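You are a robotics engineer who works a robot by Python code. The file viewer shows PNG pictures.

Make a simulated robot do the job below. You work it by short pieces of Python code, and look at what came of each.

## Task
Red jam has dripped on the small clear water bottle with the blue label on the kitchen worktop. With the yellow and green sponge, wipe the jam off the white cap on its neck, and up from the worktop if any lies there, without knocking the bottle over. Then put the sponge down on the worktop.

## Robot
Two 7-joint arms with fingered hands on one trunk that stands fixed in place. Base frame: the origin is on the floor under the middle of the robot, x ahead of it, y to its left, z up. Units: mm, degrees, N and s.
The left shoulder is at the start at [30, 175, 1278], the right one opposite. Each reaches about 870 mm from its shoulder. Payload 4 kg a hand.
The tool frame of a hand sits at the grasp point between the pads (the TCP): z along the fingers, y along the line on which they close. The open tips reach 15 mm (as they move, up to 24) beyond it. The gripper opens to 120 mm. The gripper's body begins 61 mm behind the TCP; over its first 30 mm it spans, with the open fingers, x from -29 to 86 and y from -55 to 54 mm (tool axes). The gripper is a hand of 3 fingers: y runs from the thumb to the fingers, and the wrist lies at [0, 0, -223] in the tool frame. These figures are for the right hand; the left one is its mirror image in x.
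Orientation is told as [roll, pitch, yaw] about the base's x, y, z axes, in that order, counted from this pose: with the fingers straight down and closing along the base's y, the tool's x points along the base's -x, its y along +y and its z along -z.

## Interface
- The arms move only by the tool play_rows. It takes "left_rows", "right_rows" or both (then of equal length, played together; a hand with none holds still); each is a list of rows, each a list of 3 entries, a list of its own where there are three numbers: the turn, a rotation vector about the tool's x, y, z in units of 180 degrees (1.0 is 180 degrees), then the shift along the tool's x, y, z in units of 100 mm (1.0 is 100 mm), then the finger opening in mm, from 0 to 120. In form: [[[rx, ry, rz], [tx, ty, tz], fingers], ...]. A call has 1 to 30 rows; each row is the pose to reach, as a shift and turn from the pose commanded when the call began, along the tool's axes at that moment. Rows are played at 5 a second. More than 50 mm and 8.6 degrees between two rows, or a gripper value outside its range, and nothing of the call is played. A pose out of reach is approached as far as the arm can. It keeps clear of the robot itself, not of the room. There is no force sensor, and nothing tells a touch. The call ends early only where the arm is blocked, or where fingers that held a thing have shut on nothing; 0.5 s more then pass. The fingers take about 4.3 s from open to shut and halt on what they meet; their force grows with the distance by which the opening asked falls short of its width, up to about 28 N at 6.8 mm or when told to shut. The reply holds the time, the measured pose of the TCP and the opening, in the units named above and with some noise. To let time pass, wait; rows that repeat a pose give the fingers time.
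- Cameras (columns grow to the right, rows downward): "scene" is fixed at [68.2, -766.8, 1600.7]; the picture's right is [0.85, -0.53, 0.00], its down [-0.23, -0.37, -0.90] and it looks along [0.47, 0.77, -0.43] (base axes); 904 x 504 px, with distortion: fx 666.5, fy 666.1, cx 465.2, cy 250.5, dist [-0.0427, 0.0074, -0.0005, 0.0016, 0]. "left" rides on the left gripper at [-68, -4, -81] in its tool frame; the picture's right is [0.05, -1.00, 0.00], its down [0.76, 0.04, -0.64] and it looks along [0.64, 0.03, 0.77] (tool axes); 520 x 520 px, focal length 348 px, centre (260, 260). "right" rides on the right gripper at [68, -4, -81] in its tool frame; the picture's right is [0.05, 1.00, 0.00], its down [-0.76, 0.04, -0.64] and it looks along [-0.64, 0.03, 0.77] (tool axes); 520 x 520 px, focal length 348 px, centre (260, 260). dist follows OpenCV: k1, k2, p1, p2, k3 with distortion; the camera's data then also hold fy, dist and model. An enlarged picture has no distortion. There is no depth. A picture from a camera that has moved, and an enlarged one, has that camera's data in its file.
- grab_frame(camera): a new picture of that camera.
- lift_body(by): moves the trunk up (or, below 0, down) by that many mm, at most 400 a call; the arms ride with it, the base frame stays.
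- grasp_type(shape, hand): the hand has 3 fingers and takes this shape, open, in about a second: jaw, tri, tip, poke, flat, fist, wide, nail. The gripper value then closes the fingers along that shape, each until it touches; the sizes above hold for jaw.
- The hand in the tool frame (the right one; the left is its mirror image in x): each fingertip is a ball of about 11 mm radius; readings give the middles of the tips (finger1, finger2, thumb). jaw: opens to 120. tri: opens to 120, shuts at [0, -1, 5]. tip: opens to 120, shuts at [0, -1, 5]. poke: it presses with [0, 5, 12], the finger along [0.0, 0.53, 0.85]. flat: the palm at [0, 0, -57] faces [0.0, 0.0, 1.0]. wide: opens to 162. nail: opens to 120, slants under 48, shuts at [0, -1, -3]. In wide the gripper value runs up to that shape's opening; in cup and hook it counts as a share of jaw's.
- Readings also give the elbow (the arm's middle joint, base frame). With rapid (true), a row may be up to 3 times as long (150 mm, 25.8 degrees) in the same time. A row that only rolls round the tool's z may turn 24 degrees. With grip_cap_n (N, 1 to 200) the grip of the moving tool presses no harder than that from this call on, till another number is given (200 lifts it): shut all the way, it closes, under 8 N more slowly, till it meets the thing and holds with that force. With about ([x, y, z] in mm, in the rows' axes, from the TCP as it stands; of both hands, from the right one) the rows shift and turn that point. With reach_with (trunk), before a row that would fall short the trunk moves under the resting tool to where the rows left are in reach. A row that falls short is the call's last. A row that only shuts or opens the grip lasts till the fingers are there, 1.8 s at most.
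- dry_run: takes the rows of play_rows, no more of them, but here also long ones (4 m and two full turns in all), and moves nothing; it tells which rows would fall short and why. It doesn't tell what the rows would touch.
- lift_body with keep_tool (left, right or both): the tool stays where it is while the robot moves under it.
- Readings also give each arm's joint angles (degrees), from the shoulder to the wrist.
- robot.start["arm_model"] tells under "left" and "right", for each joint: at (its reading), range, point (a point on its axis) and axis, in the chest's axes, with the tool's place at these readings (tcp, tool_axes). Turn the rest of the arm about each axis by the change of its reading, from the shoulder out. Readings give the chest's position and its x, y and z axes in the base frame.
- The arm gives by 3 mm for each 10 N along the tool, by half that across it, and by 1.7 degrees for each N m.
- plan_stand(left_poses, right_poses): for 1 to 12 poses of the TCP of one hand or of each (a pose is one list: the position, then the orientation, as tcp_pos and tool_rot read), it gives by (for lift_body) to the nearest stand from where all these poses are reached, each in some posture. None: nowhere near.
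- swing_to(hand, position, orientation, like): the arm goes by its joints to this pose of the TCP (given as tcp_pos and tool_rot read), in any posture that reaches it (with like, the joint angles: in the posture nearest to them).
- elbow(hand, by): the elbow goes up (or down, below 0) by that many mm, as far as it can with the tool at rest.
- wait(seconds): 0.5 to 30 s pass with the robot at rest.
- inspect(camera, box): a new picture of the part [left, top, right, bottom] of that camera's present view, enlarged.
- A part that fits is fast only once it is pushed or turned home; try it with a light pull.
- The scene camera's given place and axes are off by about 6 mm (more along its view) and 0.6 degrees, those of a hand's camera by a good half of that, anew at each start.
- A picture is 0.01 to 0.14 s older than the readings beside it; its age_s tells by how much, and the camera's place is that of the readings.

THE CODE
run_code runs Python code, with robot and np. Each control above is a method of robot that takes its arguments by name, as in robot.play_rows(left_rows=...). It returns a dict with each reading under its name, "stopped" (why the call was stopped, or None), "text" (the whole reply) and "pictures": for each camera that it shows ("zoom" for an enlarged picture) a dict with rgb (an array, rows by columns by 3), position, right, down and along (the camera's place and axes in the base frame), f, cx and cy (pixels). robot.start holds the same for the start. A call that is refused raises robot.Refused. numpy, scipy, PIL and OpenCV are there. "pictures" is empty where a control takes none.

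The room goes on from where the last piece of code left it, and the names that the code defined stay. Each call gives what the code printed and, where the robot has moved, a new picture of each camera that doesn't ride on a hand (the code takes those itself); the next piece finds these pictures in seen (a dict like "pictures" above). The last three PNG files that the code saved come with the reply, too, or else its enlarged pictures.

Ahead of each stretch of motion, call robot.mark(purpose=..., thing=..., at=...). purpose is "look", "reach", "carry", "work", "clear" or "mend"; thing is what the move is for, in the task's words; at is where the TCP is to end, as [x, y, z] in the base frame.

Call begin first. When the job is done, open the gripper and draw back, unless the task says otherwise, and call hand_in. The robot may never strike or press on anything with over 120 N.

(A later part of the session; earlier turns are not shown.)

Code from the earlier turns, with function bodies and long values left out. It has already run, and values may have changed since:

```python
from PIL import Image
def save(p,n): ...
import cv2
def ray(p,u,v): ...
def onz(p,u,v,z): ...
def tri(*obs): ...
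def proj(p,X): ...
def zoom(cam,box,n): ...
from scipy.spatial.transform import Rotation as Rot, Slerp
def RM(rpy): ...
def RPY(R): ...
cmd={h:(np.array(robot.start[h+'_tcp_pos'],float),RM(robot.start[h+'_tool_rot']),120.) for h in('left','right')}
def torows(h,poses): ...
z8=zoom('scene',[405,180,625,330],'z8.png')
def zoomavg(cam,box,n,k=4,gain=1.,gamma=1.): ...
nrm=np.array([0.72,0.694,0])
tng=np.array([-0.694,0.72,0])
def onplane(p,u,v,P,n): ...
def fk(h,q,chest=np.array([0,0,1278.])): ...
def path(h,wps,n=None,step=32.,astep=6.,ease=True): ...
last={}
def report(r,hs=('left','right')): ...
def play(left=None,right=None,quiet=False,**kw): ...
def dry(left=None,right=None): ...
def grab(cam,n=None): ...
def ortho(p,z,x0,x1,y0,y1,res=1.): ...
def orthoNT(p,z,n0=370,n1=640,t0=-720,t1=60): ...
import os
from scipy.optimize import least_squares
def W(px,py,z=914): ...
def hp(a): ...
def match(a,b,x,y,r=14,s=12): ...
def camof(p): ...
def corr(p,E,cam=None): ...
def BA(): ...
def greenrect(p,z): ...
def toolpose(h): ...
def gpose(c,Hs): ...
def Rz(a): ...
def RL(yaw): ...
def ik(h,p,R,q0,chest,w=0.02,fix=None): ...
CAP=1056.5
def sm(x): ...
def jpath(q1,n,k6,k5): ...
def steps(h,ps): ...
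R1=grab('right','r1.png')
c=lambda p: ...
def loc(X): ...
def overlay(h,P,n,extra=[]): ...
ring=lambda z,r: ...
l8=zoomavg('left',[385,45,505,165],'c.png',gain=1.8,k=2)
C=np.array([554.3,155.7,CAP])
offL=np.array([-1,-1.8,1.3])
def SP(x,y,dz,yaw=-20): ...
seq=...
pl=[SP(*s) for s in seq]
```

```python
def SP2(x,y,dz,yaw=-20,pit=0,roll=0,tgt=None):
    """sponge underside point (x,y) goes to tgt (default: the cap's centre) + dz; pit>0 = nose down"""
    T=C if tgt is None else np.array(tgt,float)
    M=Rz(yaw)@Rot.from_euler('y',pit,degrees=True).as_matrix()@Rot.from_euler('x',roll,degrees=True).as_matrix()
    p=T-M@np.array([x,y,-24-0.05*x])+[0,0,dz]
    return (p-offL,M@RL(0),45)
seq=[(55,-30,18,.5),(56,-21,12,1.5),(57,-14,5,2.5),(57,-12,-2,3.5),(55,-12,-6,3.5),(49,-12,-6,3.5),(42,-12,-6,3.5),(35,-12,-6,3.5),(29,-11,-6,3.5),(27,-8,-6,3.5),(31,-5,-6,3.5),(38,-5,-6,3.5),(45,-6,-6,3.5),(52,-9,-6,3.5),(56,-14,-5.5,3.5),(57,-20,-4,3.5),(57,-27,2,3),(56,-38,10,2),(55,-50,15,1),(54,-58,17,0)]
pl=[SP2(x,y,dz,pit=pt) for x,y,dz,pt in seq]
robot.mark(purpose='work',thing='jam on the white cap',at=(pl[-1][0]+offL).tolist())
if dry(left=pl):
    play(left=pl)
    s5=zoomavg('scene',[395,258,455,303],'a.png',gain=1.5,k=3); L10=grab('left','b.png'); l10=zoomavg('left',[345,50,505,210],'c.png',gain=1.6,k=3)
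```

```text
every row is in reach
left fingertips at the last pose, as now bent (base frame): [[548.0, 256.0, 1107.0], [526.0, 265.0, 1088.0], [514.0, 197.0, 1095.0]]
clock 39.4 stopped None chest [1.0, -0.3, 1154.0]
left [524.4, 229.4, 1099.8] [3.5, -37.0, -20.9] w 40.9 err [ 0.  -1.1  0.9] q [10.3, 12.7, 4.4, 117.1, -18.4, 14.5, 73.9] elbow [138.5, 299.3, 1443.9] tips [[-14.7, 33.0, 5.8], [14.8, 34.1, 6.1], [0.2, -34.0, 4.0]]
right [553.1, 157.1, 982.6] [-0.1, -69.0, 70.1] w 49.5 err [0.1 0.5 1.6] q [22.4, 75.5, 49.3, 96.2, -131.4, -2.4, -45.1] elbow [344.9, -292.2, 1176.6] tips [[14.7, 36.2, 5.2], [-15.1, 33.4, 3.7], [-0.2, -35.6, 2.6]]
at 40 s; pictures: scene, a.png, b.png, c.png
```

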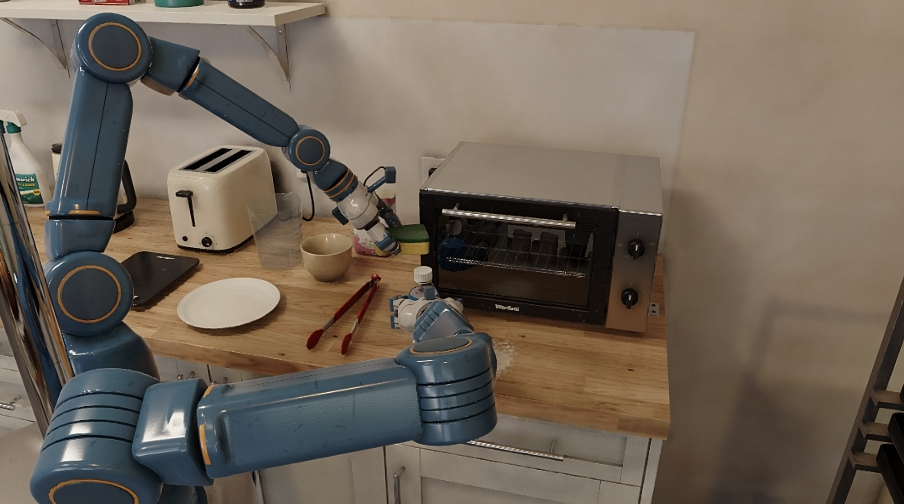

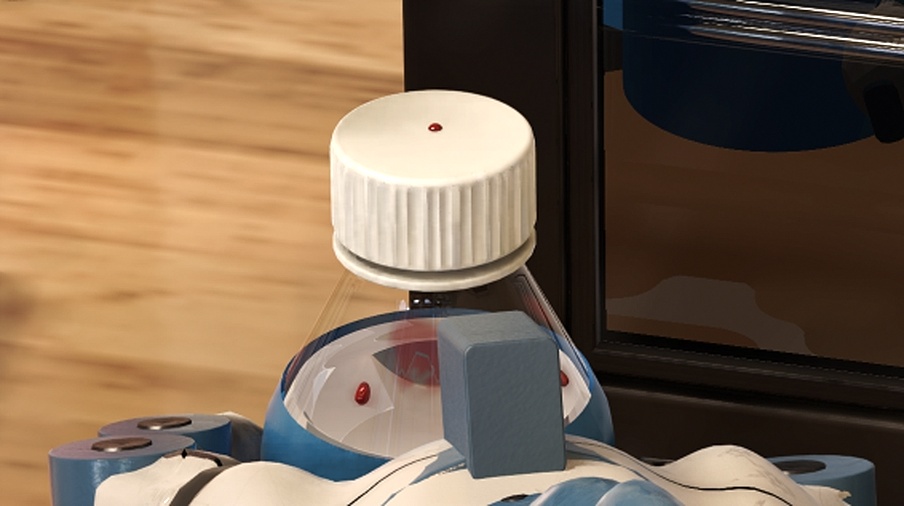

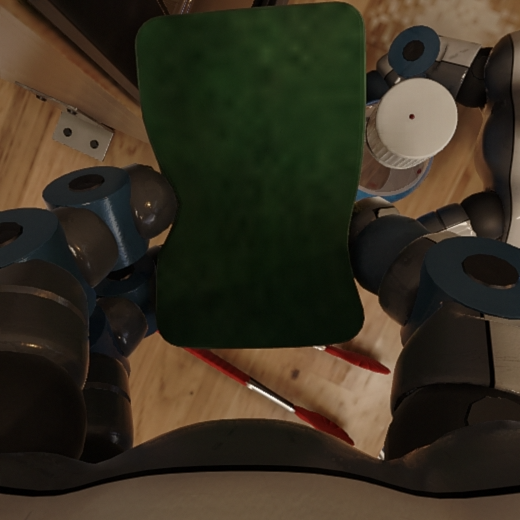

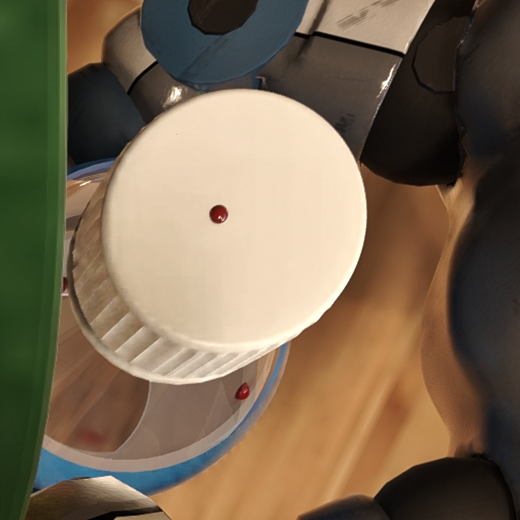

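```python
_=zoomavg('right',[250,320,410,480],'a.png',gain=2,k=3)
_=zoomavg('scene',[380,215,470,275],'b.png',gain=2,k=3)
_=zoomavg('left',[355,130,435,210],'c.png',gain=2.5,k=4)
```

```text
at 41 s; pictures: a.png, b.png, c.png
```

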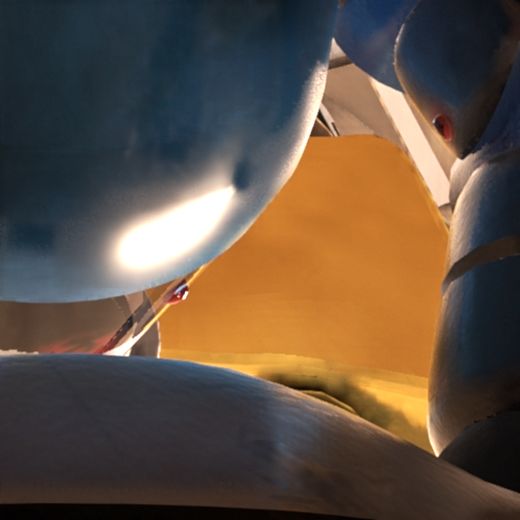

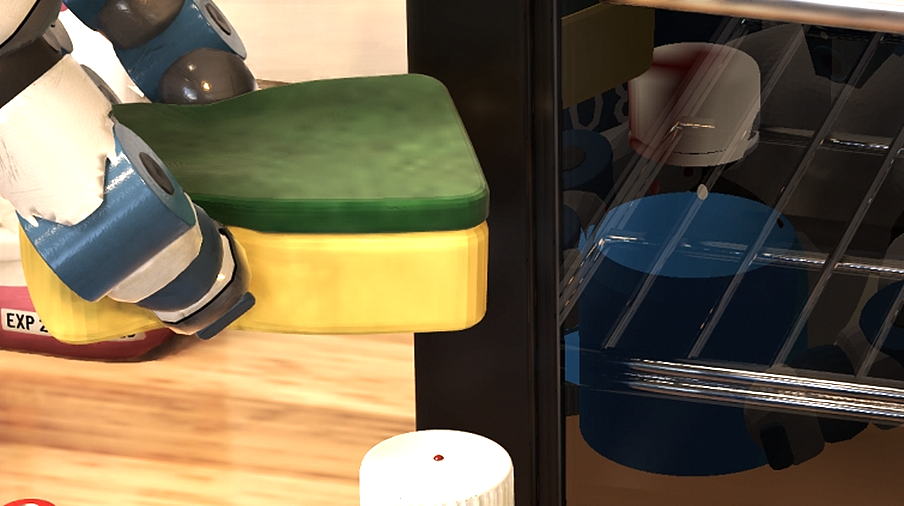

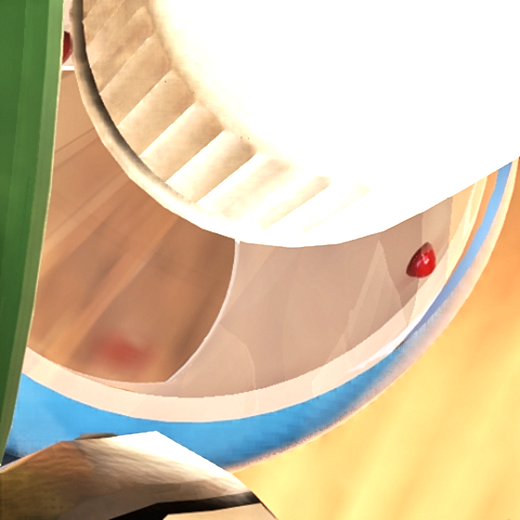

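```python
f20=Rz(-20)@np.array([1.,0,0]); l20=Rz(-20)@np.array([0,1.,0])
spk=onz(l10,219,214,CAP+1); print(spk, onz(l10,234,219,CAP))
def ED(s,dz,pit=40,l=0): return SP2(72,14,dz,pit=pit,tgt=C+f20*s+l20*l)
pl=path('left',[ED(12,17,28,22),ED(9,5)],step=14,astep=6)
pl+=[ED(s,dz) for s,dz in [(8,-1),(5,-5),(1,-7),(-3,-7),(-7,-7),(-11,-7),(-15,-7),(-18,-5),(-19,2),(-20,12),(-22,22)]]
print(len(pl),steps('left',pl))
robot.mark(purpose='work',thing='jam on the white cap',at=(pl[-1][0]+offL).tolist())
if dry(left=pl):
    play(left=pl)
    s5=zoomavg('scene',[395,258,455,303],'a.png',gain=1.5,k=3); L11=zoomavg('left',[0,0,520,520],'b.png',gain=1.6,k=2)
```

```text
[ 556.3  154.6 1057.5] [ 555.2  152.7 1056.5]
20 (np.float64(12.151582676509564), np.float64(5.6515775034293565))
every row is in reach
left fingertips at the last pose, as now bent (base frame): [[519.0, 189.0, 1142.0], [491.0, 201.0, 1142.0], [481.0, 132.0, 1140.0]]
clock 44.9 stopped None chest [1.6, 0.7, 1153.3]
left [493.2, 163.3, 1144.2] [3.1, 2.9, -20.9] w 40.9 err [-1.5 -1.4 -0.4] q [-9.6, 27.1, 3.3, 86.3, -25.3, 75.4, 90.3] elbow [211.3, 241.2, 1426.6] tips [[-14.7, 33.0, 5.8], [14.8, 34.1, 6.1], [0.2, -34.0, 4.0]]
right [553.1, 157.3, 982.7] [0.1, -69.2, 70.2] w 49.7 err [0.1 0.7 1.7] q [22.4, 75.4, 49.3, 96.2, -131.4, -2.4, -45.0] elbow [345.6, -290.1, 1173.9] tips [[14.9, 36.2, 4.1], [-15.1, 33.4, 3.7], [-0.2, -35.6, 2.6]]
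at 45 s; pictures: scene, a.png, b.png
```

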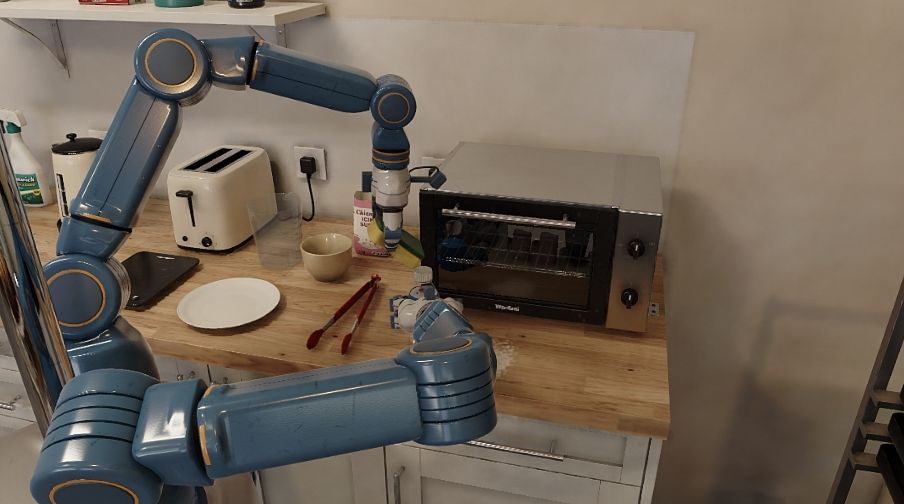

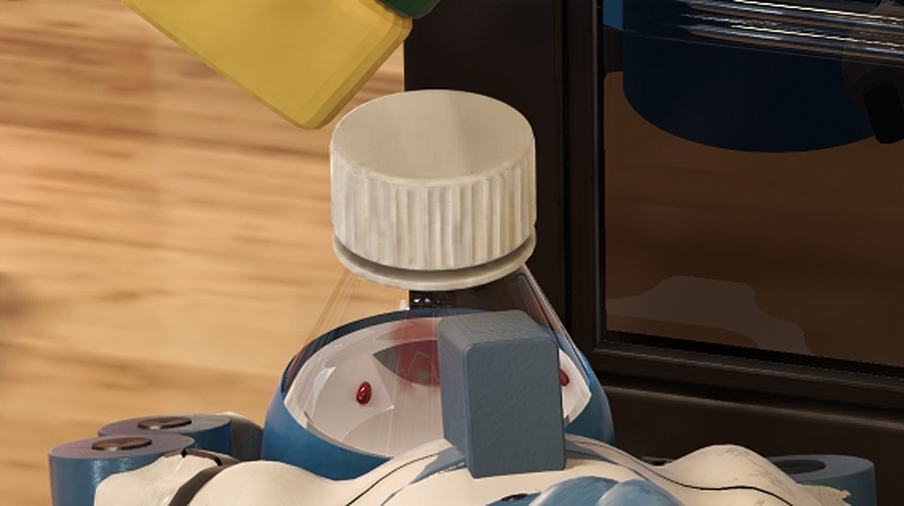

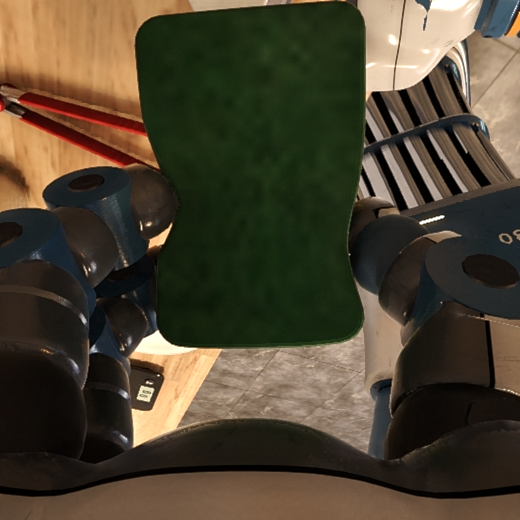

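```python
s5['cam']='scene'; l10['cam']='left'; l8['cam']='left'
Cc,e=tri((c(s5),433,137),(c(l10),234,219)); print('cap',Cc,e)
def pol(X,C0=None):
    d=X-(Cc if C0 is None else C0); return np.array([np.degrees(np.arctan2(d[1],d[0]))%360,np.hypot(d[0],d[1]),d[2]])
XA,e=tri((c(s5),363,392),(c(l10),242,391)); print('A',pol(XA),e)
# shoulder profile from the outline
vd=ray(c(s5),433,137)[1]*[1,1,0]; vd/=np.linalg.norm(vd)
for u,v in [(333,240),(349,272),(323,315),(296,365),(270,415),(527,268),(560,325),(600,395)]:
    print((u,v),pol(onplane(c(s5),u,v,Cc,vd)))
def oncone(p,u,v,C0):
    o,d=ray(p,u,v); t0=(C0-o)@d; out=[];prev=None
    for t in np.arange(t0-60,t0+80,.1):
        q=pol(o+t*d,C0); g=q[1]-(13.5+(-q[2]-22)*0.52)
        if prev is not None and prev*g<0 and -55<q[2]<-18: out.append(q)
        prev=g
    return out
print('A',oncone(c(s5),363,392,Cc),'B',oncone(c(s5),563,379,Cc))
print('C',oncone(c(l10),62,285,Cc))
m=zoomavg('scene',[425,212,485,257],'a.png',gain=5,k=5)
_=zoomavg('right',[180,330,400,470],'b.png',gain=2.2,k=3)
```

```text
cap [ 557.2  154.7 1056.5] [0.15828488342765293, 0.15828488342780345]
A [205.2  20.1 -36.6] [0.0671198786391853, 0.06711987863925421]
(333, 240) [152.1  16.2 -18. ]
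(349, 272) [152.1  13.9 -23.8]
(323, 315) [152.1  18.2 -31.4]
(296, 365) [152.1  22.7 -40.4]
(270, 415) [152.1  27.  -49.4]
(527, 268) [332.1  14.3 -23.8]
(560, 325) [332.1  19.4 -34.3]
(600, 395) [332.1  25.7 -47.2]
A [array([207. ,  20.8, -36. ])] B [array([304.8,  22. , -38.5])]
C [array([ 69.1,  15.5, -25.9])]
at 45 s; pictures: a.png, b.png
```

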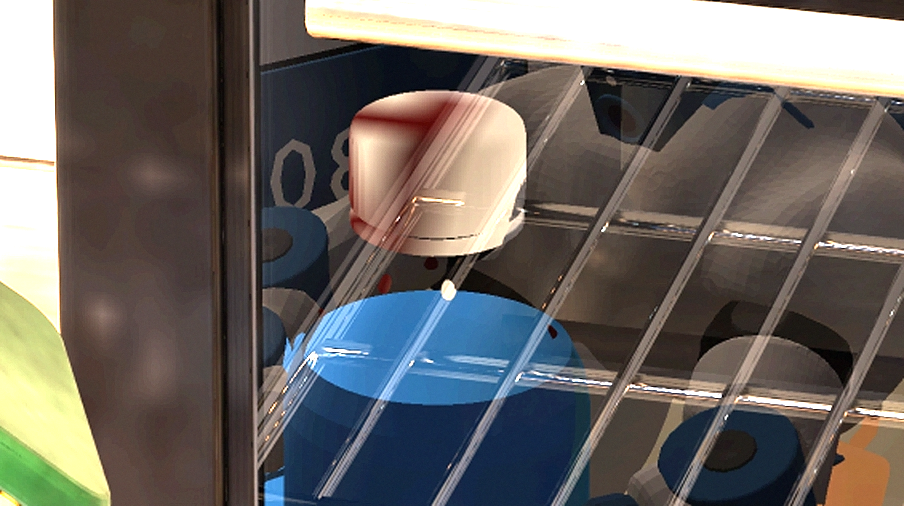

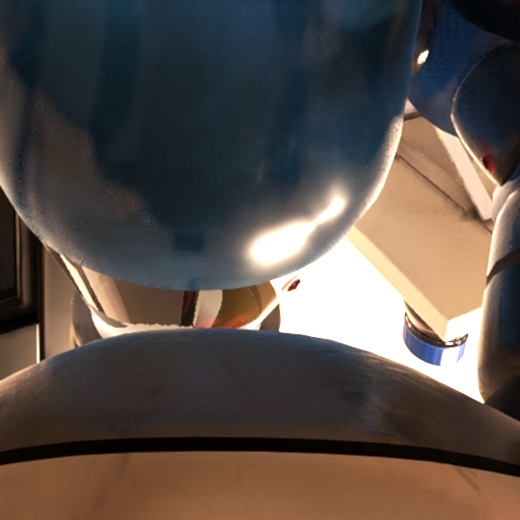

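```python
def nt(X): d=np.array(X)-Cc; return np.array([d@nrm,d@tng,X[2]])
X,e=tri((c(R1),243,285),(c(z8),132,40)); print('oven corner',nt(X),e)
X,e=tri((c(R1),202,308),(c(z8),207,108)); print('handle end',nt(X),e)
L10['cam']='left'; p10=np.array([524.4,229.4,1099.8])
for (u,v),z in [((364,30),1),((365,100),2),((362,160),3),((136,40),-1),((250,7),1)]:
    print((u,v),Rz(20)@(onz(c(L10),u,v,p10[2]+z)-p10))
def P3(th,r,z): return Cc+np.array([r*np.cos(np.radians(th)),r*np.sin(np.radians(th)),z])
def RS(th,r,z,x,pit=13): return SP2(x,-29.5,0,yaw=th-90,pit=pit,tgt=P3(th,r,z))
pl=path('left',[RS(74,21,14,66,24),RS(77,27,-14,64,16),RS(78,20,-29,64,14)],step=16,astep=5)
pl+=[RS(*s) for s in [(77,15,-30,63),(73,12.5,-30.5,60),(68,12.5,-30.5,57),(62,12.5,-30.5,55),(56,12.5,-30.5,53),(50,12,-30.5,50),(46,11.5,-30,46),(45,11.5,-30,43),(45,11.5,-30,47),(45,11.5,-30,53),(45,11.5,-30,58),(47,17,-28,59),(52,27,-20,57),(58,34,-6,54),(62,36,8,52)]]
for p,R,g in pl: print(nt(p),'knuckle',nt(p+R@[-28,60,-45]),'tip',nt(p+R@[-26,46,0]),'cam',nt(p+R@[-93,10,-85]))
print(len(pl),steps('left',pl)); dry(left=pl)
```

```text
oven corner [  96.6   37.6 1164.4] [2.8323851233424957, 2.8323851233426556]
handle end [  58.9  -17.  1145.8] [1.5293917183779406, 1.529391718377998]
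(364, 30) [ 67.1 -29.    1. ]
(365, 100) [ 47.4 -29.    2. ]
(362, 160) [ 30.5 -27.9   3. ]
(136, 40) [69.8 38.5 -1. ]
(250, 7) [75.7  3.3  1. ]
[ -29.6   52.3 1143.6] knuckle [  34.8   51.1 1191.2] tip [  23.1   48.8 1145.6] cam [  16.3  -30.9 1226.9]
[ -17.5   55.  1141.9] knuckle [  45.8   56.3 1190.8] tip [  35.1   52.1 1145.1] cam [  27.4  -24.4 1229.3]
[  -3.9   58.4 1138.9] knuckle [  58.2   62.8 1189.3] tip [  48.7   56.3 1143.5] cam [  39.8  -16.2 1231.1]
[   9.1   62.3 1133.6] knuckle [  69.7   70.4 1185.4] tip [  61.6   61.3 1139.8] cam [  51.2   -6.4 1231. ]
[  18.9   66.9 1124.9] knuckle [  77.6   79.1 1178. ] tip [  71.2   67.2 1132.8] cam [  59.     4.6 1227.3]
[  23.4   71.7 1112. ] knuckle [  79.9   88.3 1166.2] tip [  75.3   73.7 1121.6] cam [  61.2   16.4 1219.2]
[  23.    75.5 1097.2] knuckle [  77.4   96.  1152.2] tip [  74.5   79.1 1108.3] cam [  58.6   26.4 1208.2]
[  19.6   76.7 1084.2] knuckle [  72.5   99.9 1139.5] tip [  70.8   81.6 1096.1] cam [  53.6   31.9 1197.3]
[  15.3   75.6 1074.5] knuckle [  67.4  100.3 1130.1] tip [  66.3   81.2 1086.9] cam [  48.5   33.1 1188.8]
[  11.9   74.3 1068.1] knuckle [  63.4   99.9 1123.8] tip [  62.8   80.4 1080.8] cam [  44.6   33.2 1183.1]
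[   9.1   71.2 1065.9] knuckle [  60.6   96.7 1121.6] tip [  60.    76.5 1079. ] cam [  40.    31.2 1181.7]
[  13.2   66.8 1064.5] knuckle [  66.4   88.6 1120.3] tip [  64.4   68.6 1077.7] cam [  41.2   24.7 1180.4]
[  20.1   62.9 1063.7] knuckle [  75.    80.  1119.5] tip [  71.3   60.2 1076.9] cam [  44.4   18.6 1179.6]
[  27.2   58.8 1063.2] knuckle [  83.5   70.2 1119. ] tip [  77.7   50.8 1076.3] cam [  46.6   12.2 1179. ]
[  33.5   54.  1062.6] knuckle [  90.7   59.4 1118.4] tip [  82.9   40.8 1075.8] cam [  48.     5.6 1178.5]
[  38.7   47.5 1061.8] knuckle [  96.2   46.8 1117.6] tip [  86.5   29.1 1074.9] cam [  48.    -2.2 1177.6]
[  41.5   41.  1061.2] knuckle [  98.8   36.3 1117. ] tip [  87.9   19.3 1074.3] cam [  47.4   -9.3 1177.1]
[  42.3   37.4 1060.4] knuckle [  99.4   31.7 1116.2] tip [  88.3   14.9 1073.5] cam [  47.3  -12.9 1176.2]
[  42.2   41.2 1061.5] knuckle [  99.4   35.6 1117.3] tip [  88.2   18.8 1074.6] cam [  47.2   -9.1 1177.3]
[  42.1   47.  1063.1] knuckle [  99.3   41.3 1118.9] tip [  88.1   24.6 1076.3] cam [  47.1   -3.3 1179. ]
[  42.    51.8 1064.5] knuckle [  99.2   46.2 1120.3] tip [  88.    29.4 1077.6] cam [  47.     1.5 1180.3]
[  45.7   54.4 1066.8] knuckle [ 103.    50.8 1122.5] tip [  92.4   33.6 1079.9] cam [  52.4    4.3 1182.6]
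[  51.    57.5 1074.2] knuckle [ 108.4   58.9 1130. ] tip [  99.4   40.9 1087.4] cam [  62.     8.2 1190.1]
[  52.3   61.2 1087.4] knuckle [ 109.2   68.6 1143.2] tip [ 102.1   49.7 1100.5] cam [  68.4   13.3 1203.2]
[  50.4   63.4 1100.9] knuckle [ 106.7   74.7 1156.6] tip [ 100.9   55.4 1114. ] cam [  69.8   16.7 1216.7]
25 (np.float64(15.231944697428933), np.float64(6.000000000000006))
every row is in reach
left fingertips at the last pose, as now bent (base frame): [[577.0, 256.0, 1105.0], [554.0, 270.0, 1092.0], [534.0, 204.0, 1096.0]]
at 45 s; pictures: scene
```

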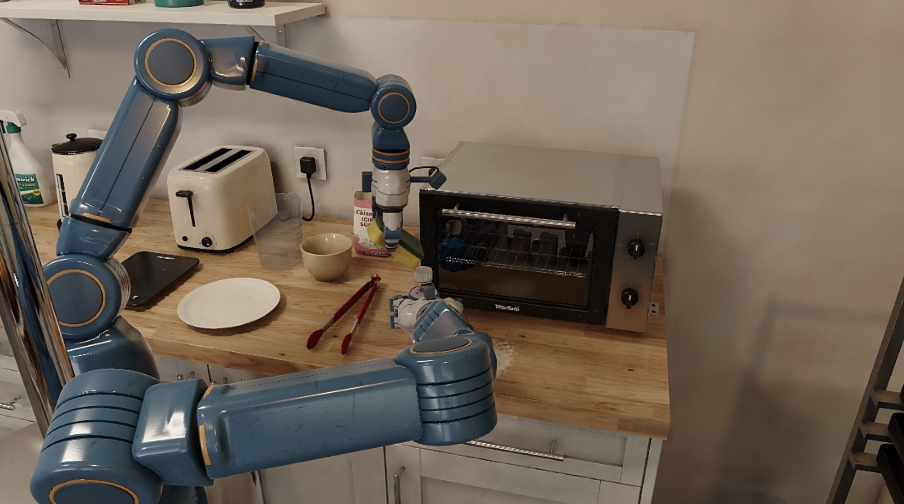

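```python
def RS(th,r,z,x,pit=11): return SP2(x,-29.3,0,yaw=th-90,pit=pit,tgt=P3(th,r,z))
pl=path('left',[RS(74,20,14,67,24),RS(77,26,-14,65,14),RS(77,20,-29,63,11)],step=16,astep=5)
pl+=[RS(*s) for s in [(76,15,-30,61),(73,12.5,-30,57),(69,12.5,-30,53),(64,12.5,-30,52),(59,12,-30,54),(54,11.5,-30,57),(52,11.5,-30,61),(52,11.5,-30,64),(55,13,-30,65),(60,20,-27,64),(66,28,-16,61),(71,33,-2,58),(74,36,10,56)]]
def ovenclear(p,R):
    out=[]
    for v in ([-28,60,-45],[28,60,-45],[-26,46,0],[-29,52,-18]):
        q=nt(p+offL+R@v); out.append(np.hypot(max(0,96-q[0]),max(0,q[1]-38)))
    return min(out)
print([round(ovenclear(p,R)) for p,R,g in pl],steps('left',pl))
robot.mark(purpose='work',thing='jam under the rim of the white cap',at=(pl[-1][0]+offL).tolist())
if min(ovenclear(p,R) for p,R,g in pl)>8 and dry(left=pl):
    play(left=pl)
    m=zoomavg('scene',[425,212,485,257],'a.png',gain=5,k=4); s6=zoomavg('scene',[395,258,455,303],'b.png',gain=1.5,k=3); l12=zoomavg('left',[345,30,525-5,205],'c.png',gain=1.6,k=3)
```

```text
[64, 55, 46, 40, 40, 44, 50, 54, 55, 55, 52, 44, 34, 26, 21, 16, 16, 18, 22, 26, 33, 39, 43] (np.float64(15.503568403099521), np.float64(5.9999999999999964))
every row is in reach
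left fingertips at the last pose, as now bent (base frame): [[551.0, 259.0, 1107.0], [525.0, 268.0, 1093.0], [519.0, 199.0, 1098.0]]
clock 50.3 stopped None chest [1.6, 0.6, 1153.3]
left [527.4, 230.0, 1102.4] [3.4, -26.2, -16.9] w 40.9 err [-0.9 -3.1  0.2] q [3.9, 16.0, 2.0, 108.6, -27.1, 31.0, 87.7] elbow [152.7, 286.1, 1444.0] tips [[-14.7, 33.0, 5.8], [14.8, 34.1, 6.1], [0.2, -34.0, 4.0]]
right [553.2, 157.1, 982.6] [-0.2, -69.1, 70.4] w 49.3 err [0.2 0.5 1.6] q [22.3, 75.4, 49.3, 96.2, -131.4, -2.5, -45.0] elbow [344.7, -286.9, 1176.8] tips [[14.5, 36.4, 5.2], [-15.1, 33.4, 3.7], [-0.2, -35.6, 2.6]]
at 51 s; pictures: scene, a.png, b.png, c.png
```

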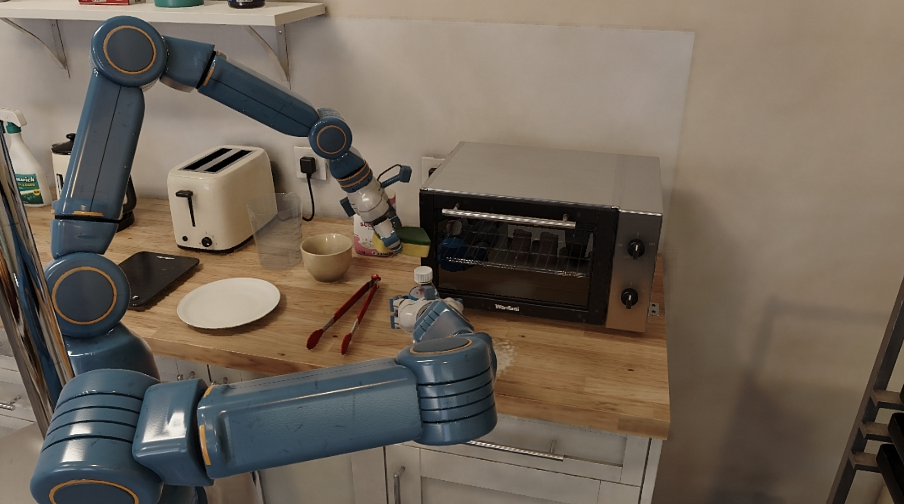

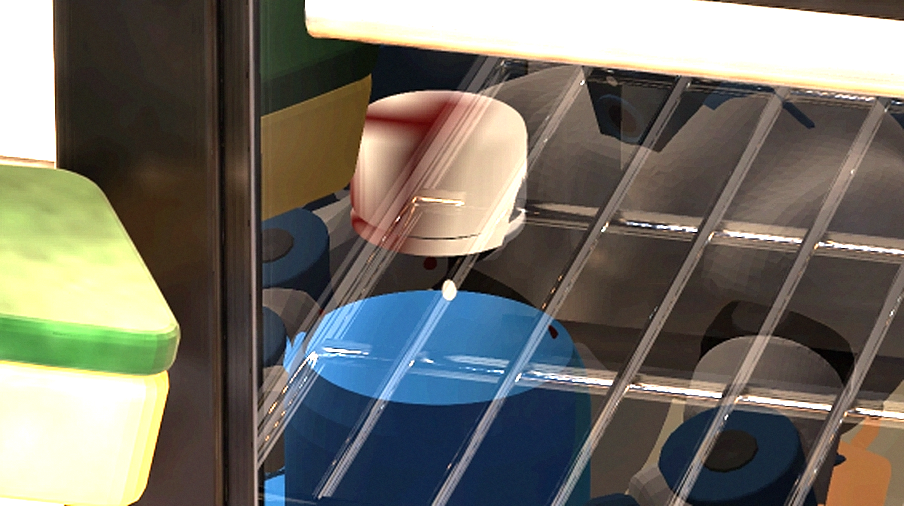

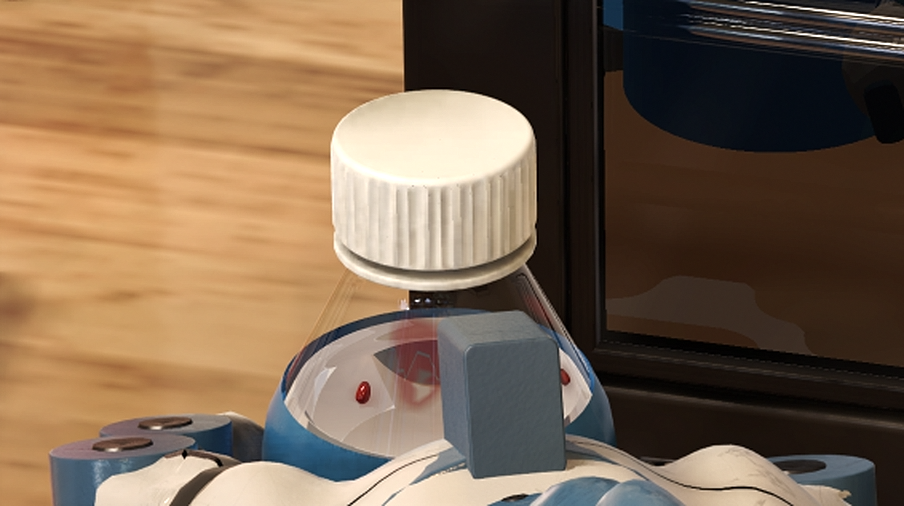

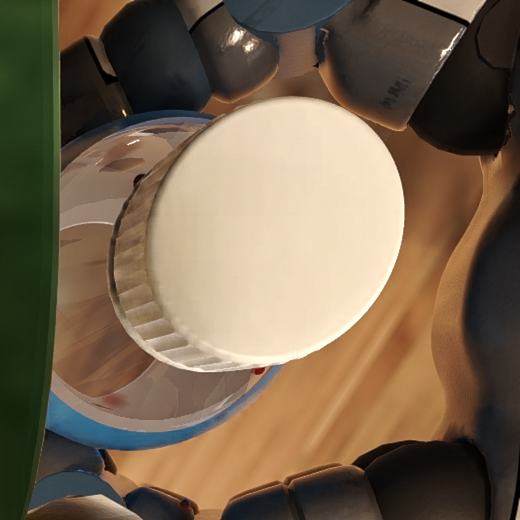

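```python
s6['cam']='scene'; l12['cam']='left'
pR,RR=toolpose('right')
for u,v in [(120,443),(163,424),(185,457),(130,480),(260,468)]:
    X=onplane(c(s6),u,v,pR+RR@[-27,0,0],RR[:,0]); print((u,v),pol(X),RR.T@(X-pR))
print('D',oncone(c(l12),139,180,Cc), 'cap',onz(c(l12),274,231,CAP))
print('finger speck',pol(onz(c(l12),187,503,1008)))
# rounded-box model of the sponge, in its own frame
Rn=Rot.from_euler('y',2.9,degrees=True).as_matrix()
def sdf(pose,X):
    p,R,_=pose; M=R@RL(0).T; q=(np.atleast_2d(X)-(p+offL))@M; q=(q-[25,4,-10.2])@Rn
    a=np.abs(q[:,:2])-np.array([48-7,33.3-7]); d2=np.linalg.norm(np.maximum(a,0),axis=1)+np.minimum(a.max(1),0)-7
    b=np.stack([d2+3,np.abs(q[:,2])-15+3],1); return np.linalg.norm(np.maximum(b,0),axis=1)+np.minimum(b.max(1),0)-3
capP=np.array([P3(t,16.2,z) for t in range(0,360,8) for z in (-1,-10,-19)])
coneP=np.array([P3(t,13.9+(-z-23.8)*.52,z) for t in range(0,360,8) for z in range(-50,-22,2)])
fin=np.array([pR+RR@[-27,y+dy,z] for y,z in [(40,-15),(44,-27),(48,-38),(44,-50),(38,-62)] for dy in(-11,0,11)]+[pR+RR@[-14,y+dy,z] for y,z in [(-40,-15),(-46,-35),(-40,-55)] for dy in(-11,0,11)]+[pR+RR@[-29,y,z] for y in(-30,-15,0,15,30,45) for z in(-62,-80,-100)]+[pR+RR@[-43,y,z] for y in(-8,8) for z in(-68,-103)])
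XA=P3(205.5,19.8,-36.8); XB=P3(305,21.3,-38.7); XD=P3(24,15,-26)
def best(T,yaws,pits,rolls,cy=37):
    out=[]
    for yaw in yaws:
      for pit in pits:
        for roll in rolls:
            def f(d):
                ps=SP2(72,cy,0,yaw,pit,roll,T+d)
                return np.r_[(sdf(ps,T)+1.5)*3,min(0,sdf(ps,capP).min()),min(0,sdf(ps,coneP).min()+1.5),min(0,sdf(ps,fin).min()-2),d*.02]
            s=least_squares(f,np.array([0,0,-5.])); ps=SP2(72,cy,0,yaw,pit,roll,T+s.x)
            out.append((round(s.cost,2),yaw,pit,roll,s.x,np.array([sdf(ps,P).min() for P in(T,capP,coneP,fin)])))
    return sorted(out,key=lambda o:o[0])
for o in best(XA,(-90,-75,-60,-45,-30),(30,45),(0,-10,-20,-30))[:10]: print('A',o)
for o in best(XB,(0,15,30),(30,45),(0,-10,-20,-30))[:10]: print('B',o)
```

```text
(120, 443) [185.8  59.5 -35. ] [-27.   49.  -38.7]
(163, 424) [174.8  47.  -40.3] [-27.   40.9 -23.9]
(185, 457) [204.3  63.5 -27.9] [-27.   41.  -58.5]
(130, 480) [207.3  81.5 -22. ] [-27.   51.  -75.1]
(260, 468) [219.3  70.3 -21.7] [-27.   31.5 -75.8]
D [array([ 33.3,  15.3, -25.6])] cap [ 555.6  156.5 1056.5]
finger speck [172.4  40.7 -48.5]
A (np.float64(14.01), -90, 30, -10, array([ 1.4, -1.2, -4.1]), array([-0.9, -3.9, -2.6, -0.9]))
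A (np.float64(15.15), -90, 30, 0, array([ 2.7, -2.8, -3. ]), array([-0.8, -1.2, -2.5, -2.9]))
A (np.float64(15.35), -90, 45, -10, array([ 0.9, -0.3, -4.8]), array([-0.9, -3.6, -2. , -1.8]))
A (np.float64(15.52), -90, 45, 0, array([ 3.6,  1. , -3. ]), array([-0.9, -2.2, -3.1, -2.5]))
A (np.float64(17.24), -75, 30, -30, array([-2.8, -2.1, -8.7]), array([-0.9, -5.5, -1.7,  1.1]))
A (np.float64(18.51), -90, 30, -20, array([ -2.2,   0.9, -10.8]), array([-1.3, -4.6, -3.6, -1.3]))
A (np.float64(18.97), -75, 30, -20, array([ 0.3, -1.5, -5.2]), array([-0.9, -5.6, -2. ,  0.3]))
A (np.float64(23.16), -60, 30, -20, array([ 1. , -0.9, -4.9]), array([-1.1, -5.2, -1.9, -2.2]))
A (np.float64(23.32), -75, 30, -10, array([ 2. ,  0.6, -3.8]), array([-0.7, -3.5, -2.6, -3.3]))
A (np.float64(24.87), -90, 45, -30, array([ -5.1,   5.7, -10.5]), array([-0.9, -6.2, -2.2, -0.8]))
B (np.float64(0.04), 30, 45, 0, array([-0.3,  1.7, -5.6]), array([-1.5,  3.1, -1.7,  2.9]))
B (np.float64(0.29), 30, 45, -10, array([ 1.7,  1.6, -7.2]), array([-1.4, -0.7, -1.5,  6. ]))
B (np.float64(1.12), 15, 45, -10, array([ 2.1,  1. , -7.1]), array([-1.3, -1.4, -1.6,  3. ]))
B (np.float64(4.71), 15, 45, 0, array([ 2.2,  3.3, -5.1]), array([-1.2,  0.9, -1.9, -0.9]))
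B (np.float64(8.35), 30, 45, -20, array([ 2.2,  0.8, -7.1]), array([-1.1, -3.9, -1.4,  7.8]))
B (np.float64(13.4), 15, 45, -20, array([ 2.4,  0.1, -7.1]), array([-1. , -4.9, -1.1,  7.8]))
B (np.float64(14.47), 0, 45, -10, array([ 3.3,  0.9, -6.2]), array([-0.9, -3.6, -1.2, -1.7]))
B (np.float64(18.41), 30, 45, -30, array([ 0.9, -2. , -7.5]), array([-1. , -5.9, -1.6,  6.8]))
B (np.float64(20.35), 30, 30, -10, array([ 3.2,  3.9, -4.6]), array([-0.8, -1.6, -1.8, -3.8]))
B (np.float64(21.13), 30, 30, -20, array([ 3.9,  2.7, -5.2]), array([-0.8, -4.6, -1.4, -2.1]))
at 51 s; pictures: none, as the robot has not moved
```

```python
Cc=np.array([556.4,155.6,CAP])
pR0,RR0,gR=cmd['right']; ax=np.array([553.,156.6,0])
def RT(a): return (Rz(a)@(pR0-ax)+ax,Rz(a)@RR0,gR)
seq=[((72,34,4,56),1),((68,30,-7,57),3),((64,26,-19,58),6),((61,20,-27,59),9),((59,14,-29.5,60),12),((57,11.5,-29.5,59),15),((56,11.5,-29.5,57),18),((55,11.5,-29.5,55),21),((54,11.5,-29.5,55),23),((54,11.5,-29.5,58),24),((54,11.5,-29.5,61),23),((55,12,-29.5,63),20),((59,19,-27,63),16),((64,27,-16,61),11),((69,32,-3,59),6),((72,34,7,57),2),((73,35,11,56),0)]
pl=[RS(*s) for s,a in seq]; pr=[RT(a) for s,a in seq]
print([round(ovenclear(p,R)) for p,R,g in pl],steps('left',pl),steps('right',pr))
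robot.mark(purpose='work',thing='jam under the rim of the white cap',at=(pl[-1][0]+offL).tolist())
if min(ovenclear(p,R) for p,R,g in pl)>12 and dry(left=pl,right=pr):
    play(left=pl,right=pr)
    m=zoomavg('scene',[425,212,485,257],'a.png',gain=5,k=4); s7=zoomavg('scene',[395,258,455,303],'b.png',gain=1.5,k=3); l13=zoomavg('left',[345,30,520,205],'c.png',gain=1.6,k=3)
```

```text
[39, 32, 26, 23, 24, 21, 19, 16, 15, 17, 19, 21, 24, 29, 36, 40, 41] (np.float64(12.923189907376695), np.float64(5.000000000000004)) (np.float64(0.0038342635699144443), np.float64(4.999999999999999))
every row is in reach
left fingertips at the last pose, as now bent (base frame): [[551.0, 259.0, 1108.0], [526.0, 269.0, 1094.0], [519.0, 199.0, 1099.0]]
right fingertips at the last pose, as now bent (base frame): [[519.0, 169.0, 966.0], [524.0, 177.0, 994.0], [588.0, 147.0, 981.0]]
clock 54.6 stopped None chest [1.7, 0.7, 1153.3]
left [526.8, 231.3, 1101.3] [3.4, -25.8, -18.0] w 40.9 err [-1.7 -2.2 -1.9] q [4.1, 16.1, 1.8, 108.4, -25.7, 31.1, 84.9] elbow [156.7, 288.5, 1441.6] tips [[-14.7, 33.0, 5.8], [14.8, 34.1, 6.1], [0.2, -34.0, 4.0]]
right [551.8, 158.4, 982.5] [-0.1, -68.9, 69.9] w 49.0 err [-1.2  1.8  1.5] q [22.4, 75.3, 49.4, 96.6, -126.4, -1.8, -49.9] elbow [342.1, -289.0, 1174.4] tips [[14.7, 35.8, 4.1], [-14.5, 34.1, 4.3], [-0.2, -35.6, 2.6]]
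at 55 s; pictures: scene, a.png, b.png, c.png
```

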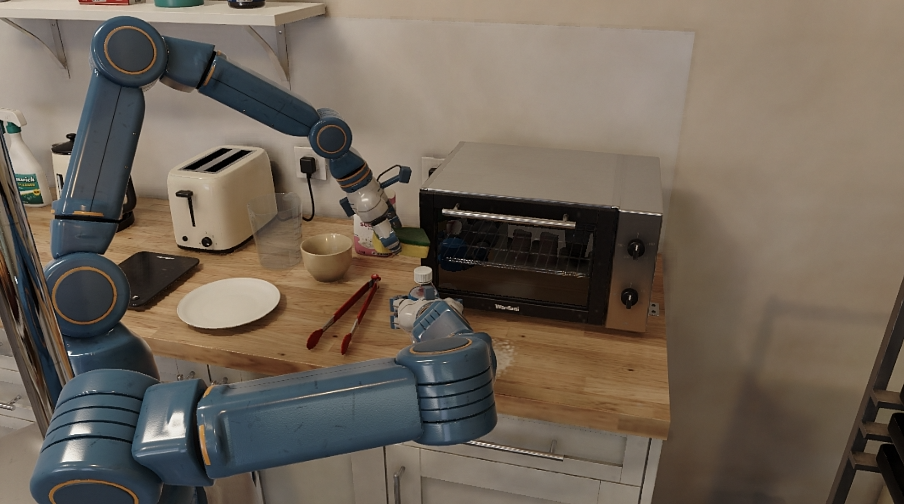

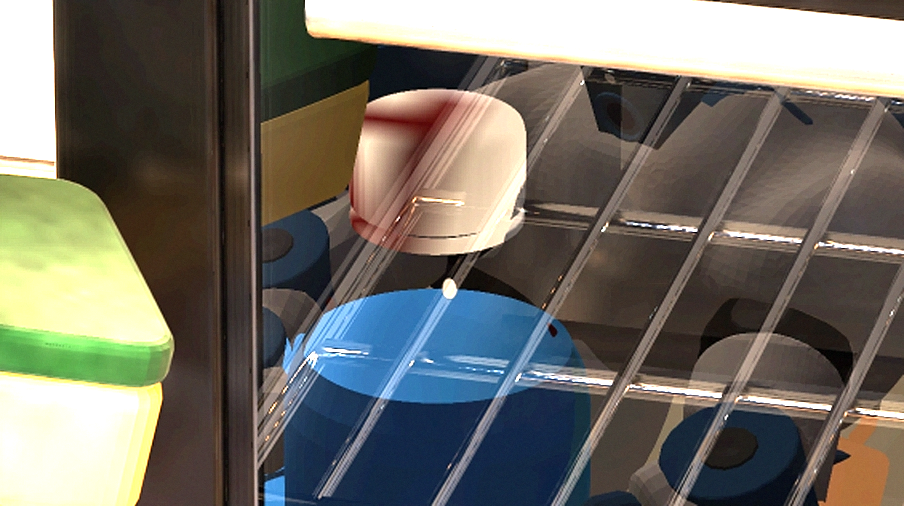

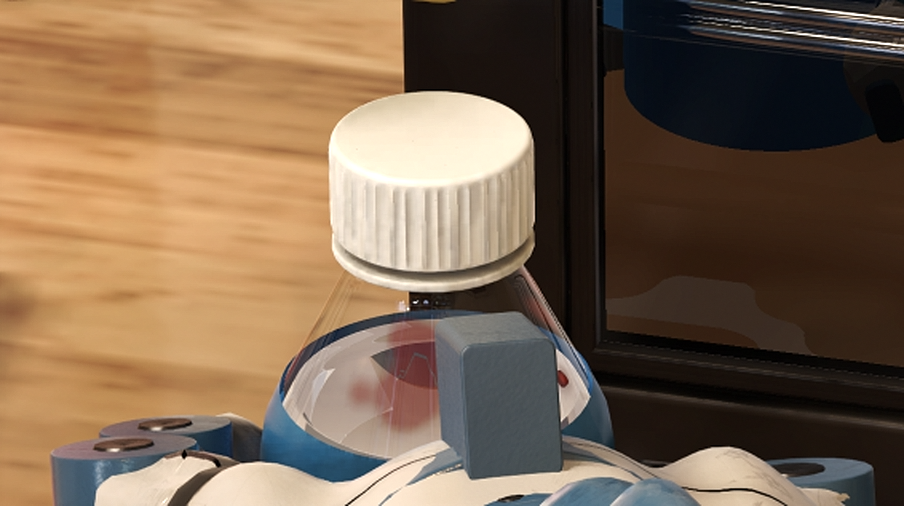

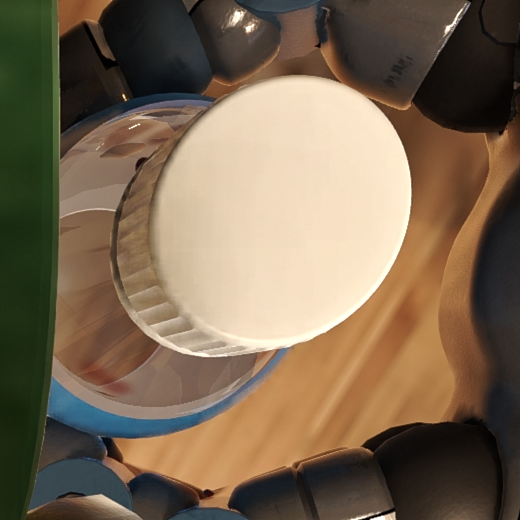

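```python
_=zoomavg('right',[130,190,410,470],'a.png',gain=2.5,k=4)
_=zoomavg('right',[0,0,520,520],'b.png',gain=1.5,k=4)
l14=zoomavg('left',[355,70,485,200],'c.png',gain=2,k=6)
```

```text
at 55 s; pictures: a.png, b.png, c.png
```

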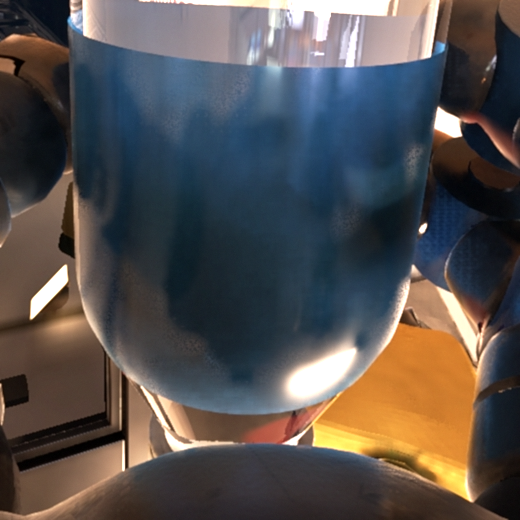

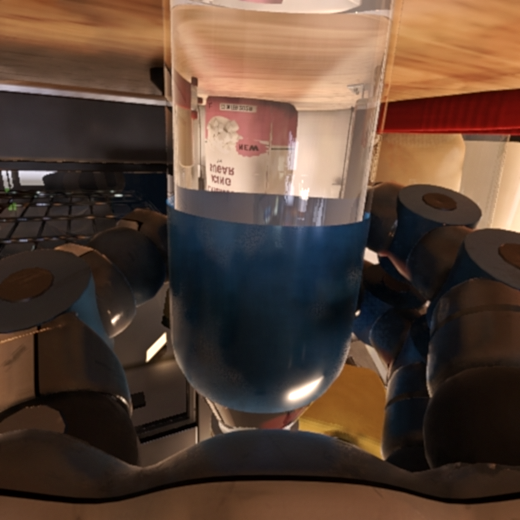

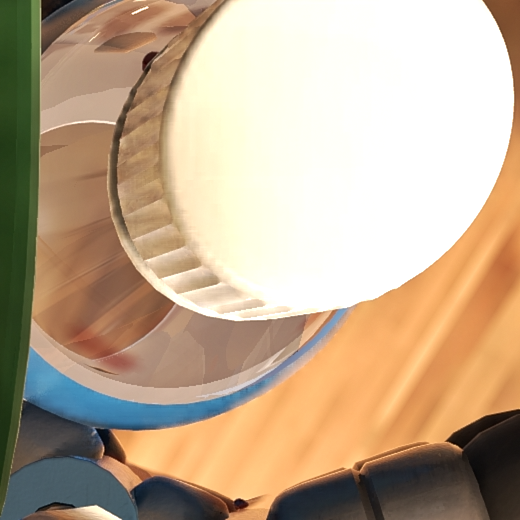

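```python
l14['cam']='left'
for z in (912.5,980,1008): print(z,pol(onz(c(l14),240,503,z)))
L15=zoomavg('left',[260,0,520,260],'b.png',gain=1.8,k=3); L15['cam']='left'
R5=zoomavg('right',[0,0,520,520],'tmp.png',k=3); R5['cam']='right'; os.remove('tmp.png')
S8=zoomavg('scene',[340,270,520,380],'tmp.png',k=2); S8['cam']='scene'; os.remove('tmp.png')
def topview(ps,n,half=110,gain=1.7):
    ims=[]
    for p in ps:
        o=np.clip(ortho(c(p),912.5,555-half,555+half,156-half,156+half,.5)*gain,0,255).astype(np.uint8)[::-1].copy()
        cv2.circle(o,(half*2,half*2),55,(0,255,0),1); ims.append(o)
    Image.fromarray(np.hstack(ims)).save(n)
topview([L15,R5,S8],'a.png')
```

```text
912.5 [ 205.    63.7 -144. ]
980 [187.9  46.2 -76.5]
1008 [176.9  40.9 -48.5]
at 55 s; pictures: b.png, a.png
```

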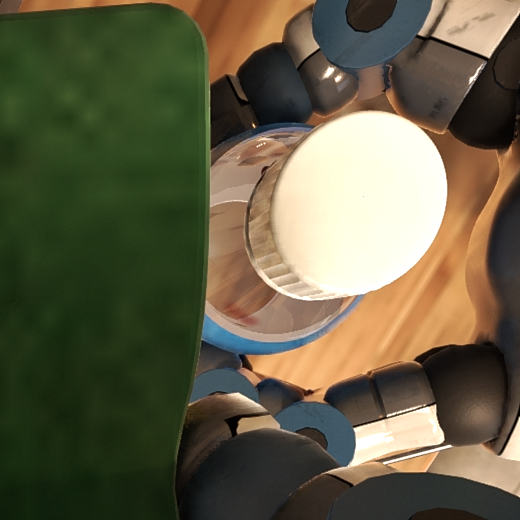

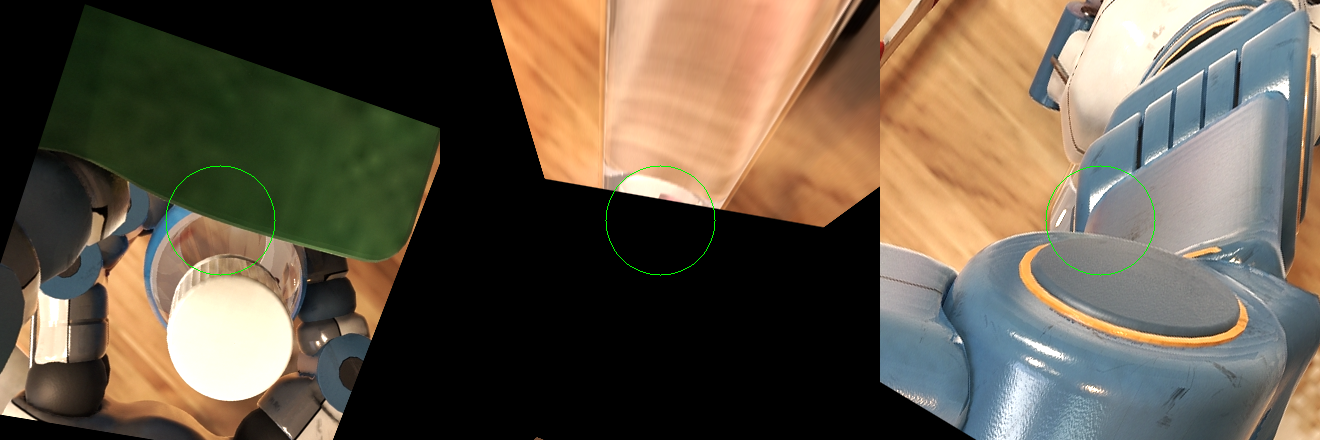

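```python
s7['cam']='scene'; l13['cam']='left'
Cc,e=tri((c(s7),431,138),(c(l13),281,209)); print(Cc,e); Cc[2]=CAP
print(oncone(c(s7),562,379,onz(c(s7),431,138,CAP)))
pR,RR=toolpose('right')
capP=np.array([P3(t,16.2,z) for t in range(0,360,8) for z in (-1,-10,-19)])
coneP=np.array([P3(t,13.9+(-z-23.8)*.52,z) for t in range(0,360,4) for z in range(-50,-22,1)])
XB=P3(305,21.3,-38.7)
def LB(th,r,z,yaw=28,pit=43,roll=-3): return SP2(72,37,0,yaw,pit,roll,P3(th,r,z))
pl=path('left',[SP2(72,37,0,2,28,0,P3(30,38,20)),LB(312,33,12,22,40,-1),LB(307,27,-18),LB(309,24,-38)],step=17,astep=6)
pl+=[LB(*s) for s in [(314,21,-45),(312,19.3,-45.5),(302,19,-45.5),(292,19.3,-45),(294,18.6,-44),(304,18,-43.5),(314,18.3,-43),(308,17.5,-42),(300,17.5,-41),(302,23,-34),(305,28,-16),(308,33,8),(310,36,30)]]
def handleclear(p,R):
    out=[]
    for v in ([-78,-4,-70],[-98,-4,-93],[-78,-18,-70],[-78,10,-70],[-98,10,-93],[-98,-18,-93],[-15,-60,-40],[-60,-4,-88]):
        q=nt(p+offL+R@v); out.append(np.linalg.norm([q[0]-59,max(0,q[1]+17),q[2]-1146])-7)
    return min(out)
for ps in pl:
    tips=np.array([ps[0]+offL+ps[1]@t for t in last['left_fingertips']])
    print(ps[0],np.array([sdf(ps,P).min() for P in(XB,capP,coneP,fin)]),round(handleclear(*ps[:2])),round(np.linalg.norm(tips[:,None]-np.vstack([fin,capP])[None],axis=2).min()-11))
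print(len(pl),steps('left',pl)); dry(left=pl)
```

```text
[ 556.3  155.6 1056. ] [0.7259912796561346, 0.7259912796562541]
[array([306.4,  22.1, -38.5])]
[ 529.   226.9 1105.2] [66.  20.  38.6 71.3] 67 46
[ 529.6  218.  1107.8] [62.5 17.  37.2 70.5] 65 45
[ 530.5  207.3 1111. ] [59.  15.5 36.8 68.4] 63 44
[ 531.7  194.8 1114.9] [56.5 16.1 37.7 60.7] 62 46
[ 533.3  180.7 1119.2] [55.9 18.8 40.1 53.5] 61 50
[ 535.5  165.2 1124.2] [57.8 22.  43.  48.3] 64 56
[ 538.6  148.2 1129.8] [61.1 25.2 46.  47.4] 68 62
[ 542.7  130.1 1136. ] [64.6 27.9 49.  51.7] 72 63
[ 547.6  112.2 1141.5] [66.9 30.  51.5 54.4] 74 68
[ 552.4   97.3 1143.8] [66.1 31.3 52.5 55.1] 73 74
[ 556.6   87.8 1140.7] [61.2 28.7 49.  49.4] 65 73
[ 559.6   85.  1131.2] [50.  20.4 38.9 39.1] 51 63
[ 561.2   87.1 1117.6] [34.7 12.2 24.9 27.8] 34 49
[ 561.5   89.8 1104.8] [21.2  9.  14.4 18.7] 21 35
[ 560.9   91.3 1095. ] [11.8  7.1  8.6 12.2] 14 26
[ 560.3   92.1 1087.9] [5.4 5.8 4.4 7.3] 11 19
[ 559.8   95.7 1080.9] [-1.1  2.2 -1.6  3.5] 9 11
[ 558.2   96.4 1080.4] [-2.9  0.7 -3.   2.4] 10 10
[ 555.3   94.7 1080.4] [-1.9  1.2 -3.   0. ] 11 11
[ 552.5   92.9 1080.9] [ 0.   1.3 -2.5 -2.1] 12 13
[ 552.8   93.8 1081.9] [-0.1  0.7 -2.7 -0.8] 12 14
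[ 555.3   95.9 1082.4] [-1.9 -0.  -3.1  1.9] 12 13
[ 558.    97.6 1082.9] [-1.  -0.3 -3.   4.5] 9 12
[ 556.    97.  1083.9] [-1.4 -0.7 -3.   3.8] 10 14
[ 554.    95.6 1084.9] [ 0.2 -0.5 -2.4  2.7] 13 15
[ 557.4   91.3 1091.9] [8.3 5.3 5.6 8. ] 15 23
[ 561.3   87.8 1109.9] [26.6 10.9 18.6 21.5] 26 41
[ 565.6   84.8 1133.9] [50.9 21.5 39.9 39.7] 47 65
[ 568.4   83.2 1155.9] [72.8 40.  60.6 56.6] 68 86
29 (np.float64(24.566900898842484), np.float64(6.059588706403987))
every row is in reach
left fingertips at the last pose, as now bent (base frame): [[563.0, 118.0, 1151.0], [536.0, 104.0, 1153.0], [582.0, 52.0, 1152.0]]
at 55 s; pictures: scene
```

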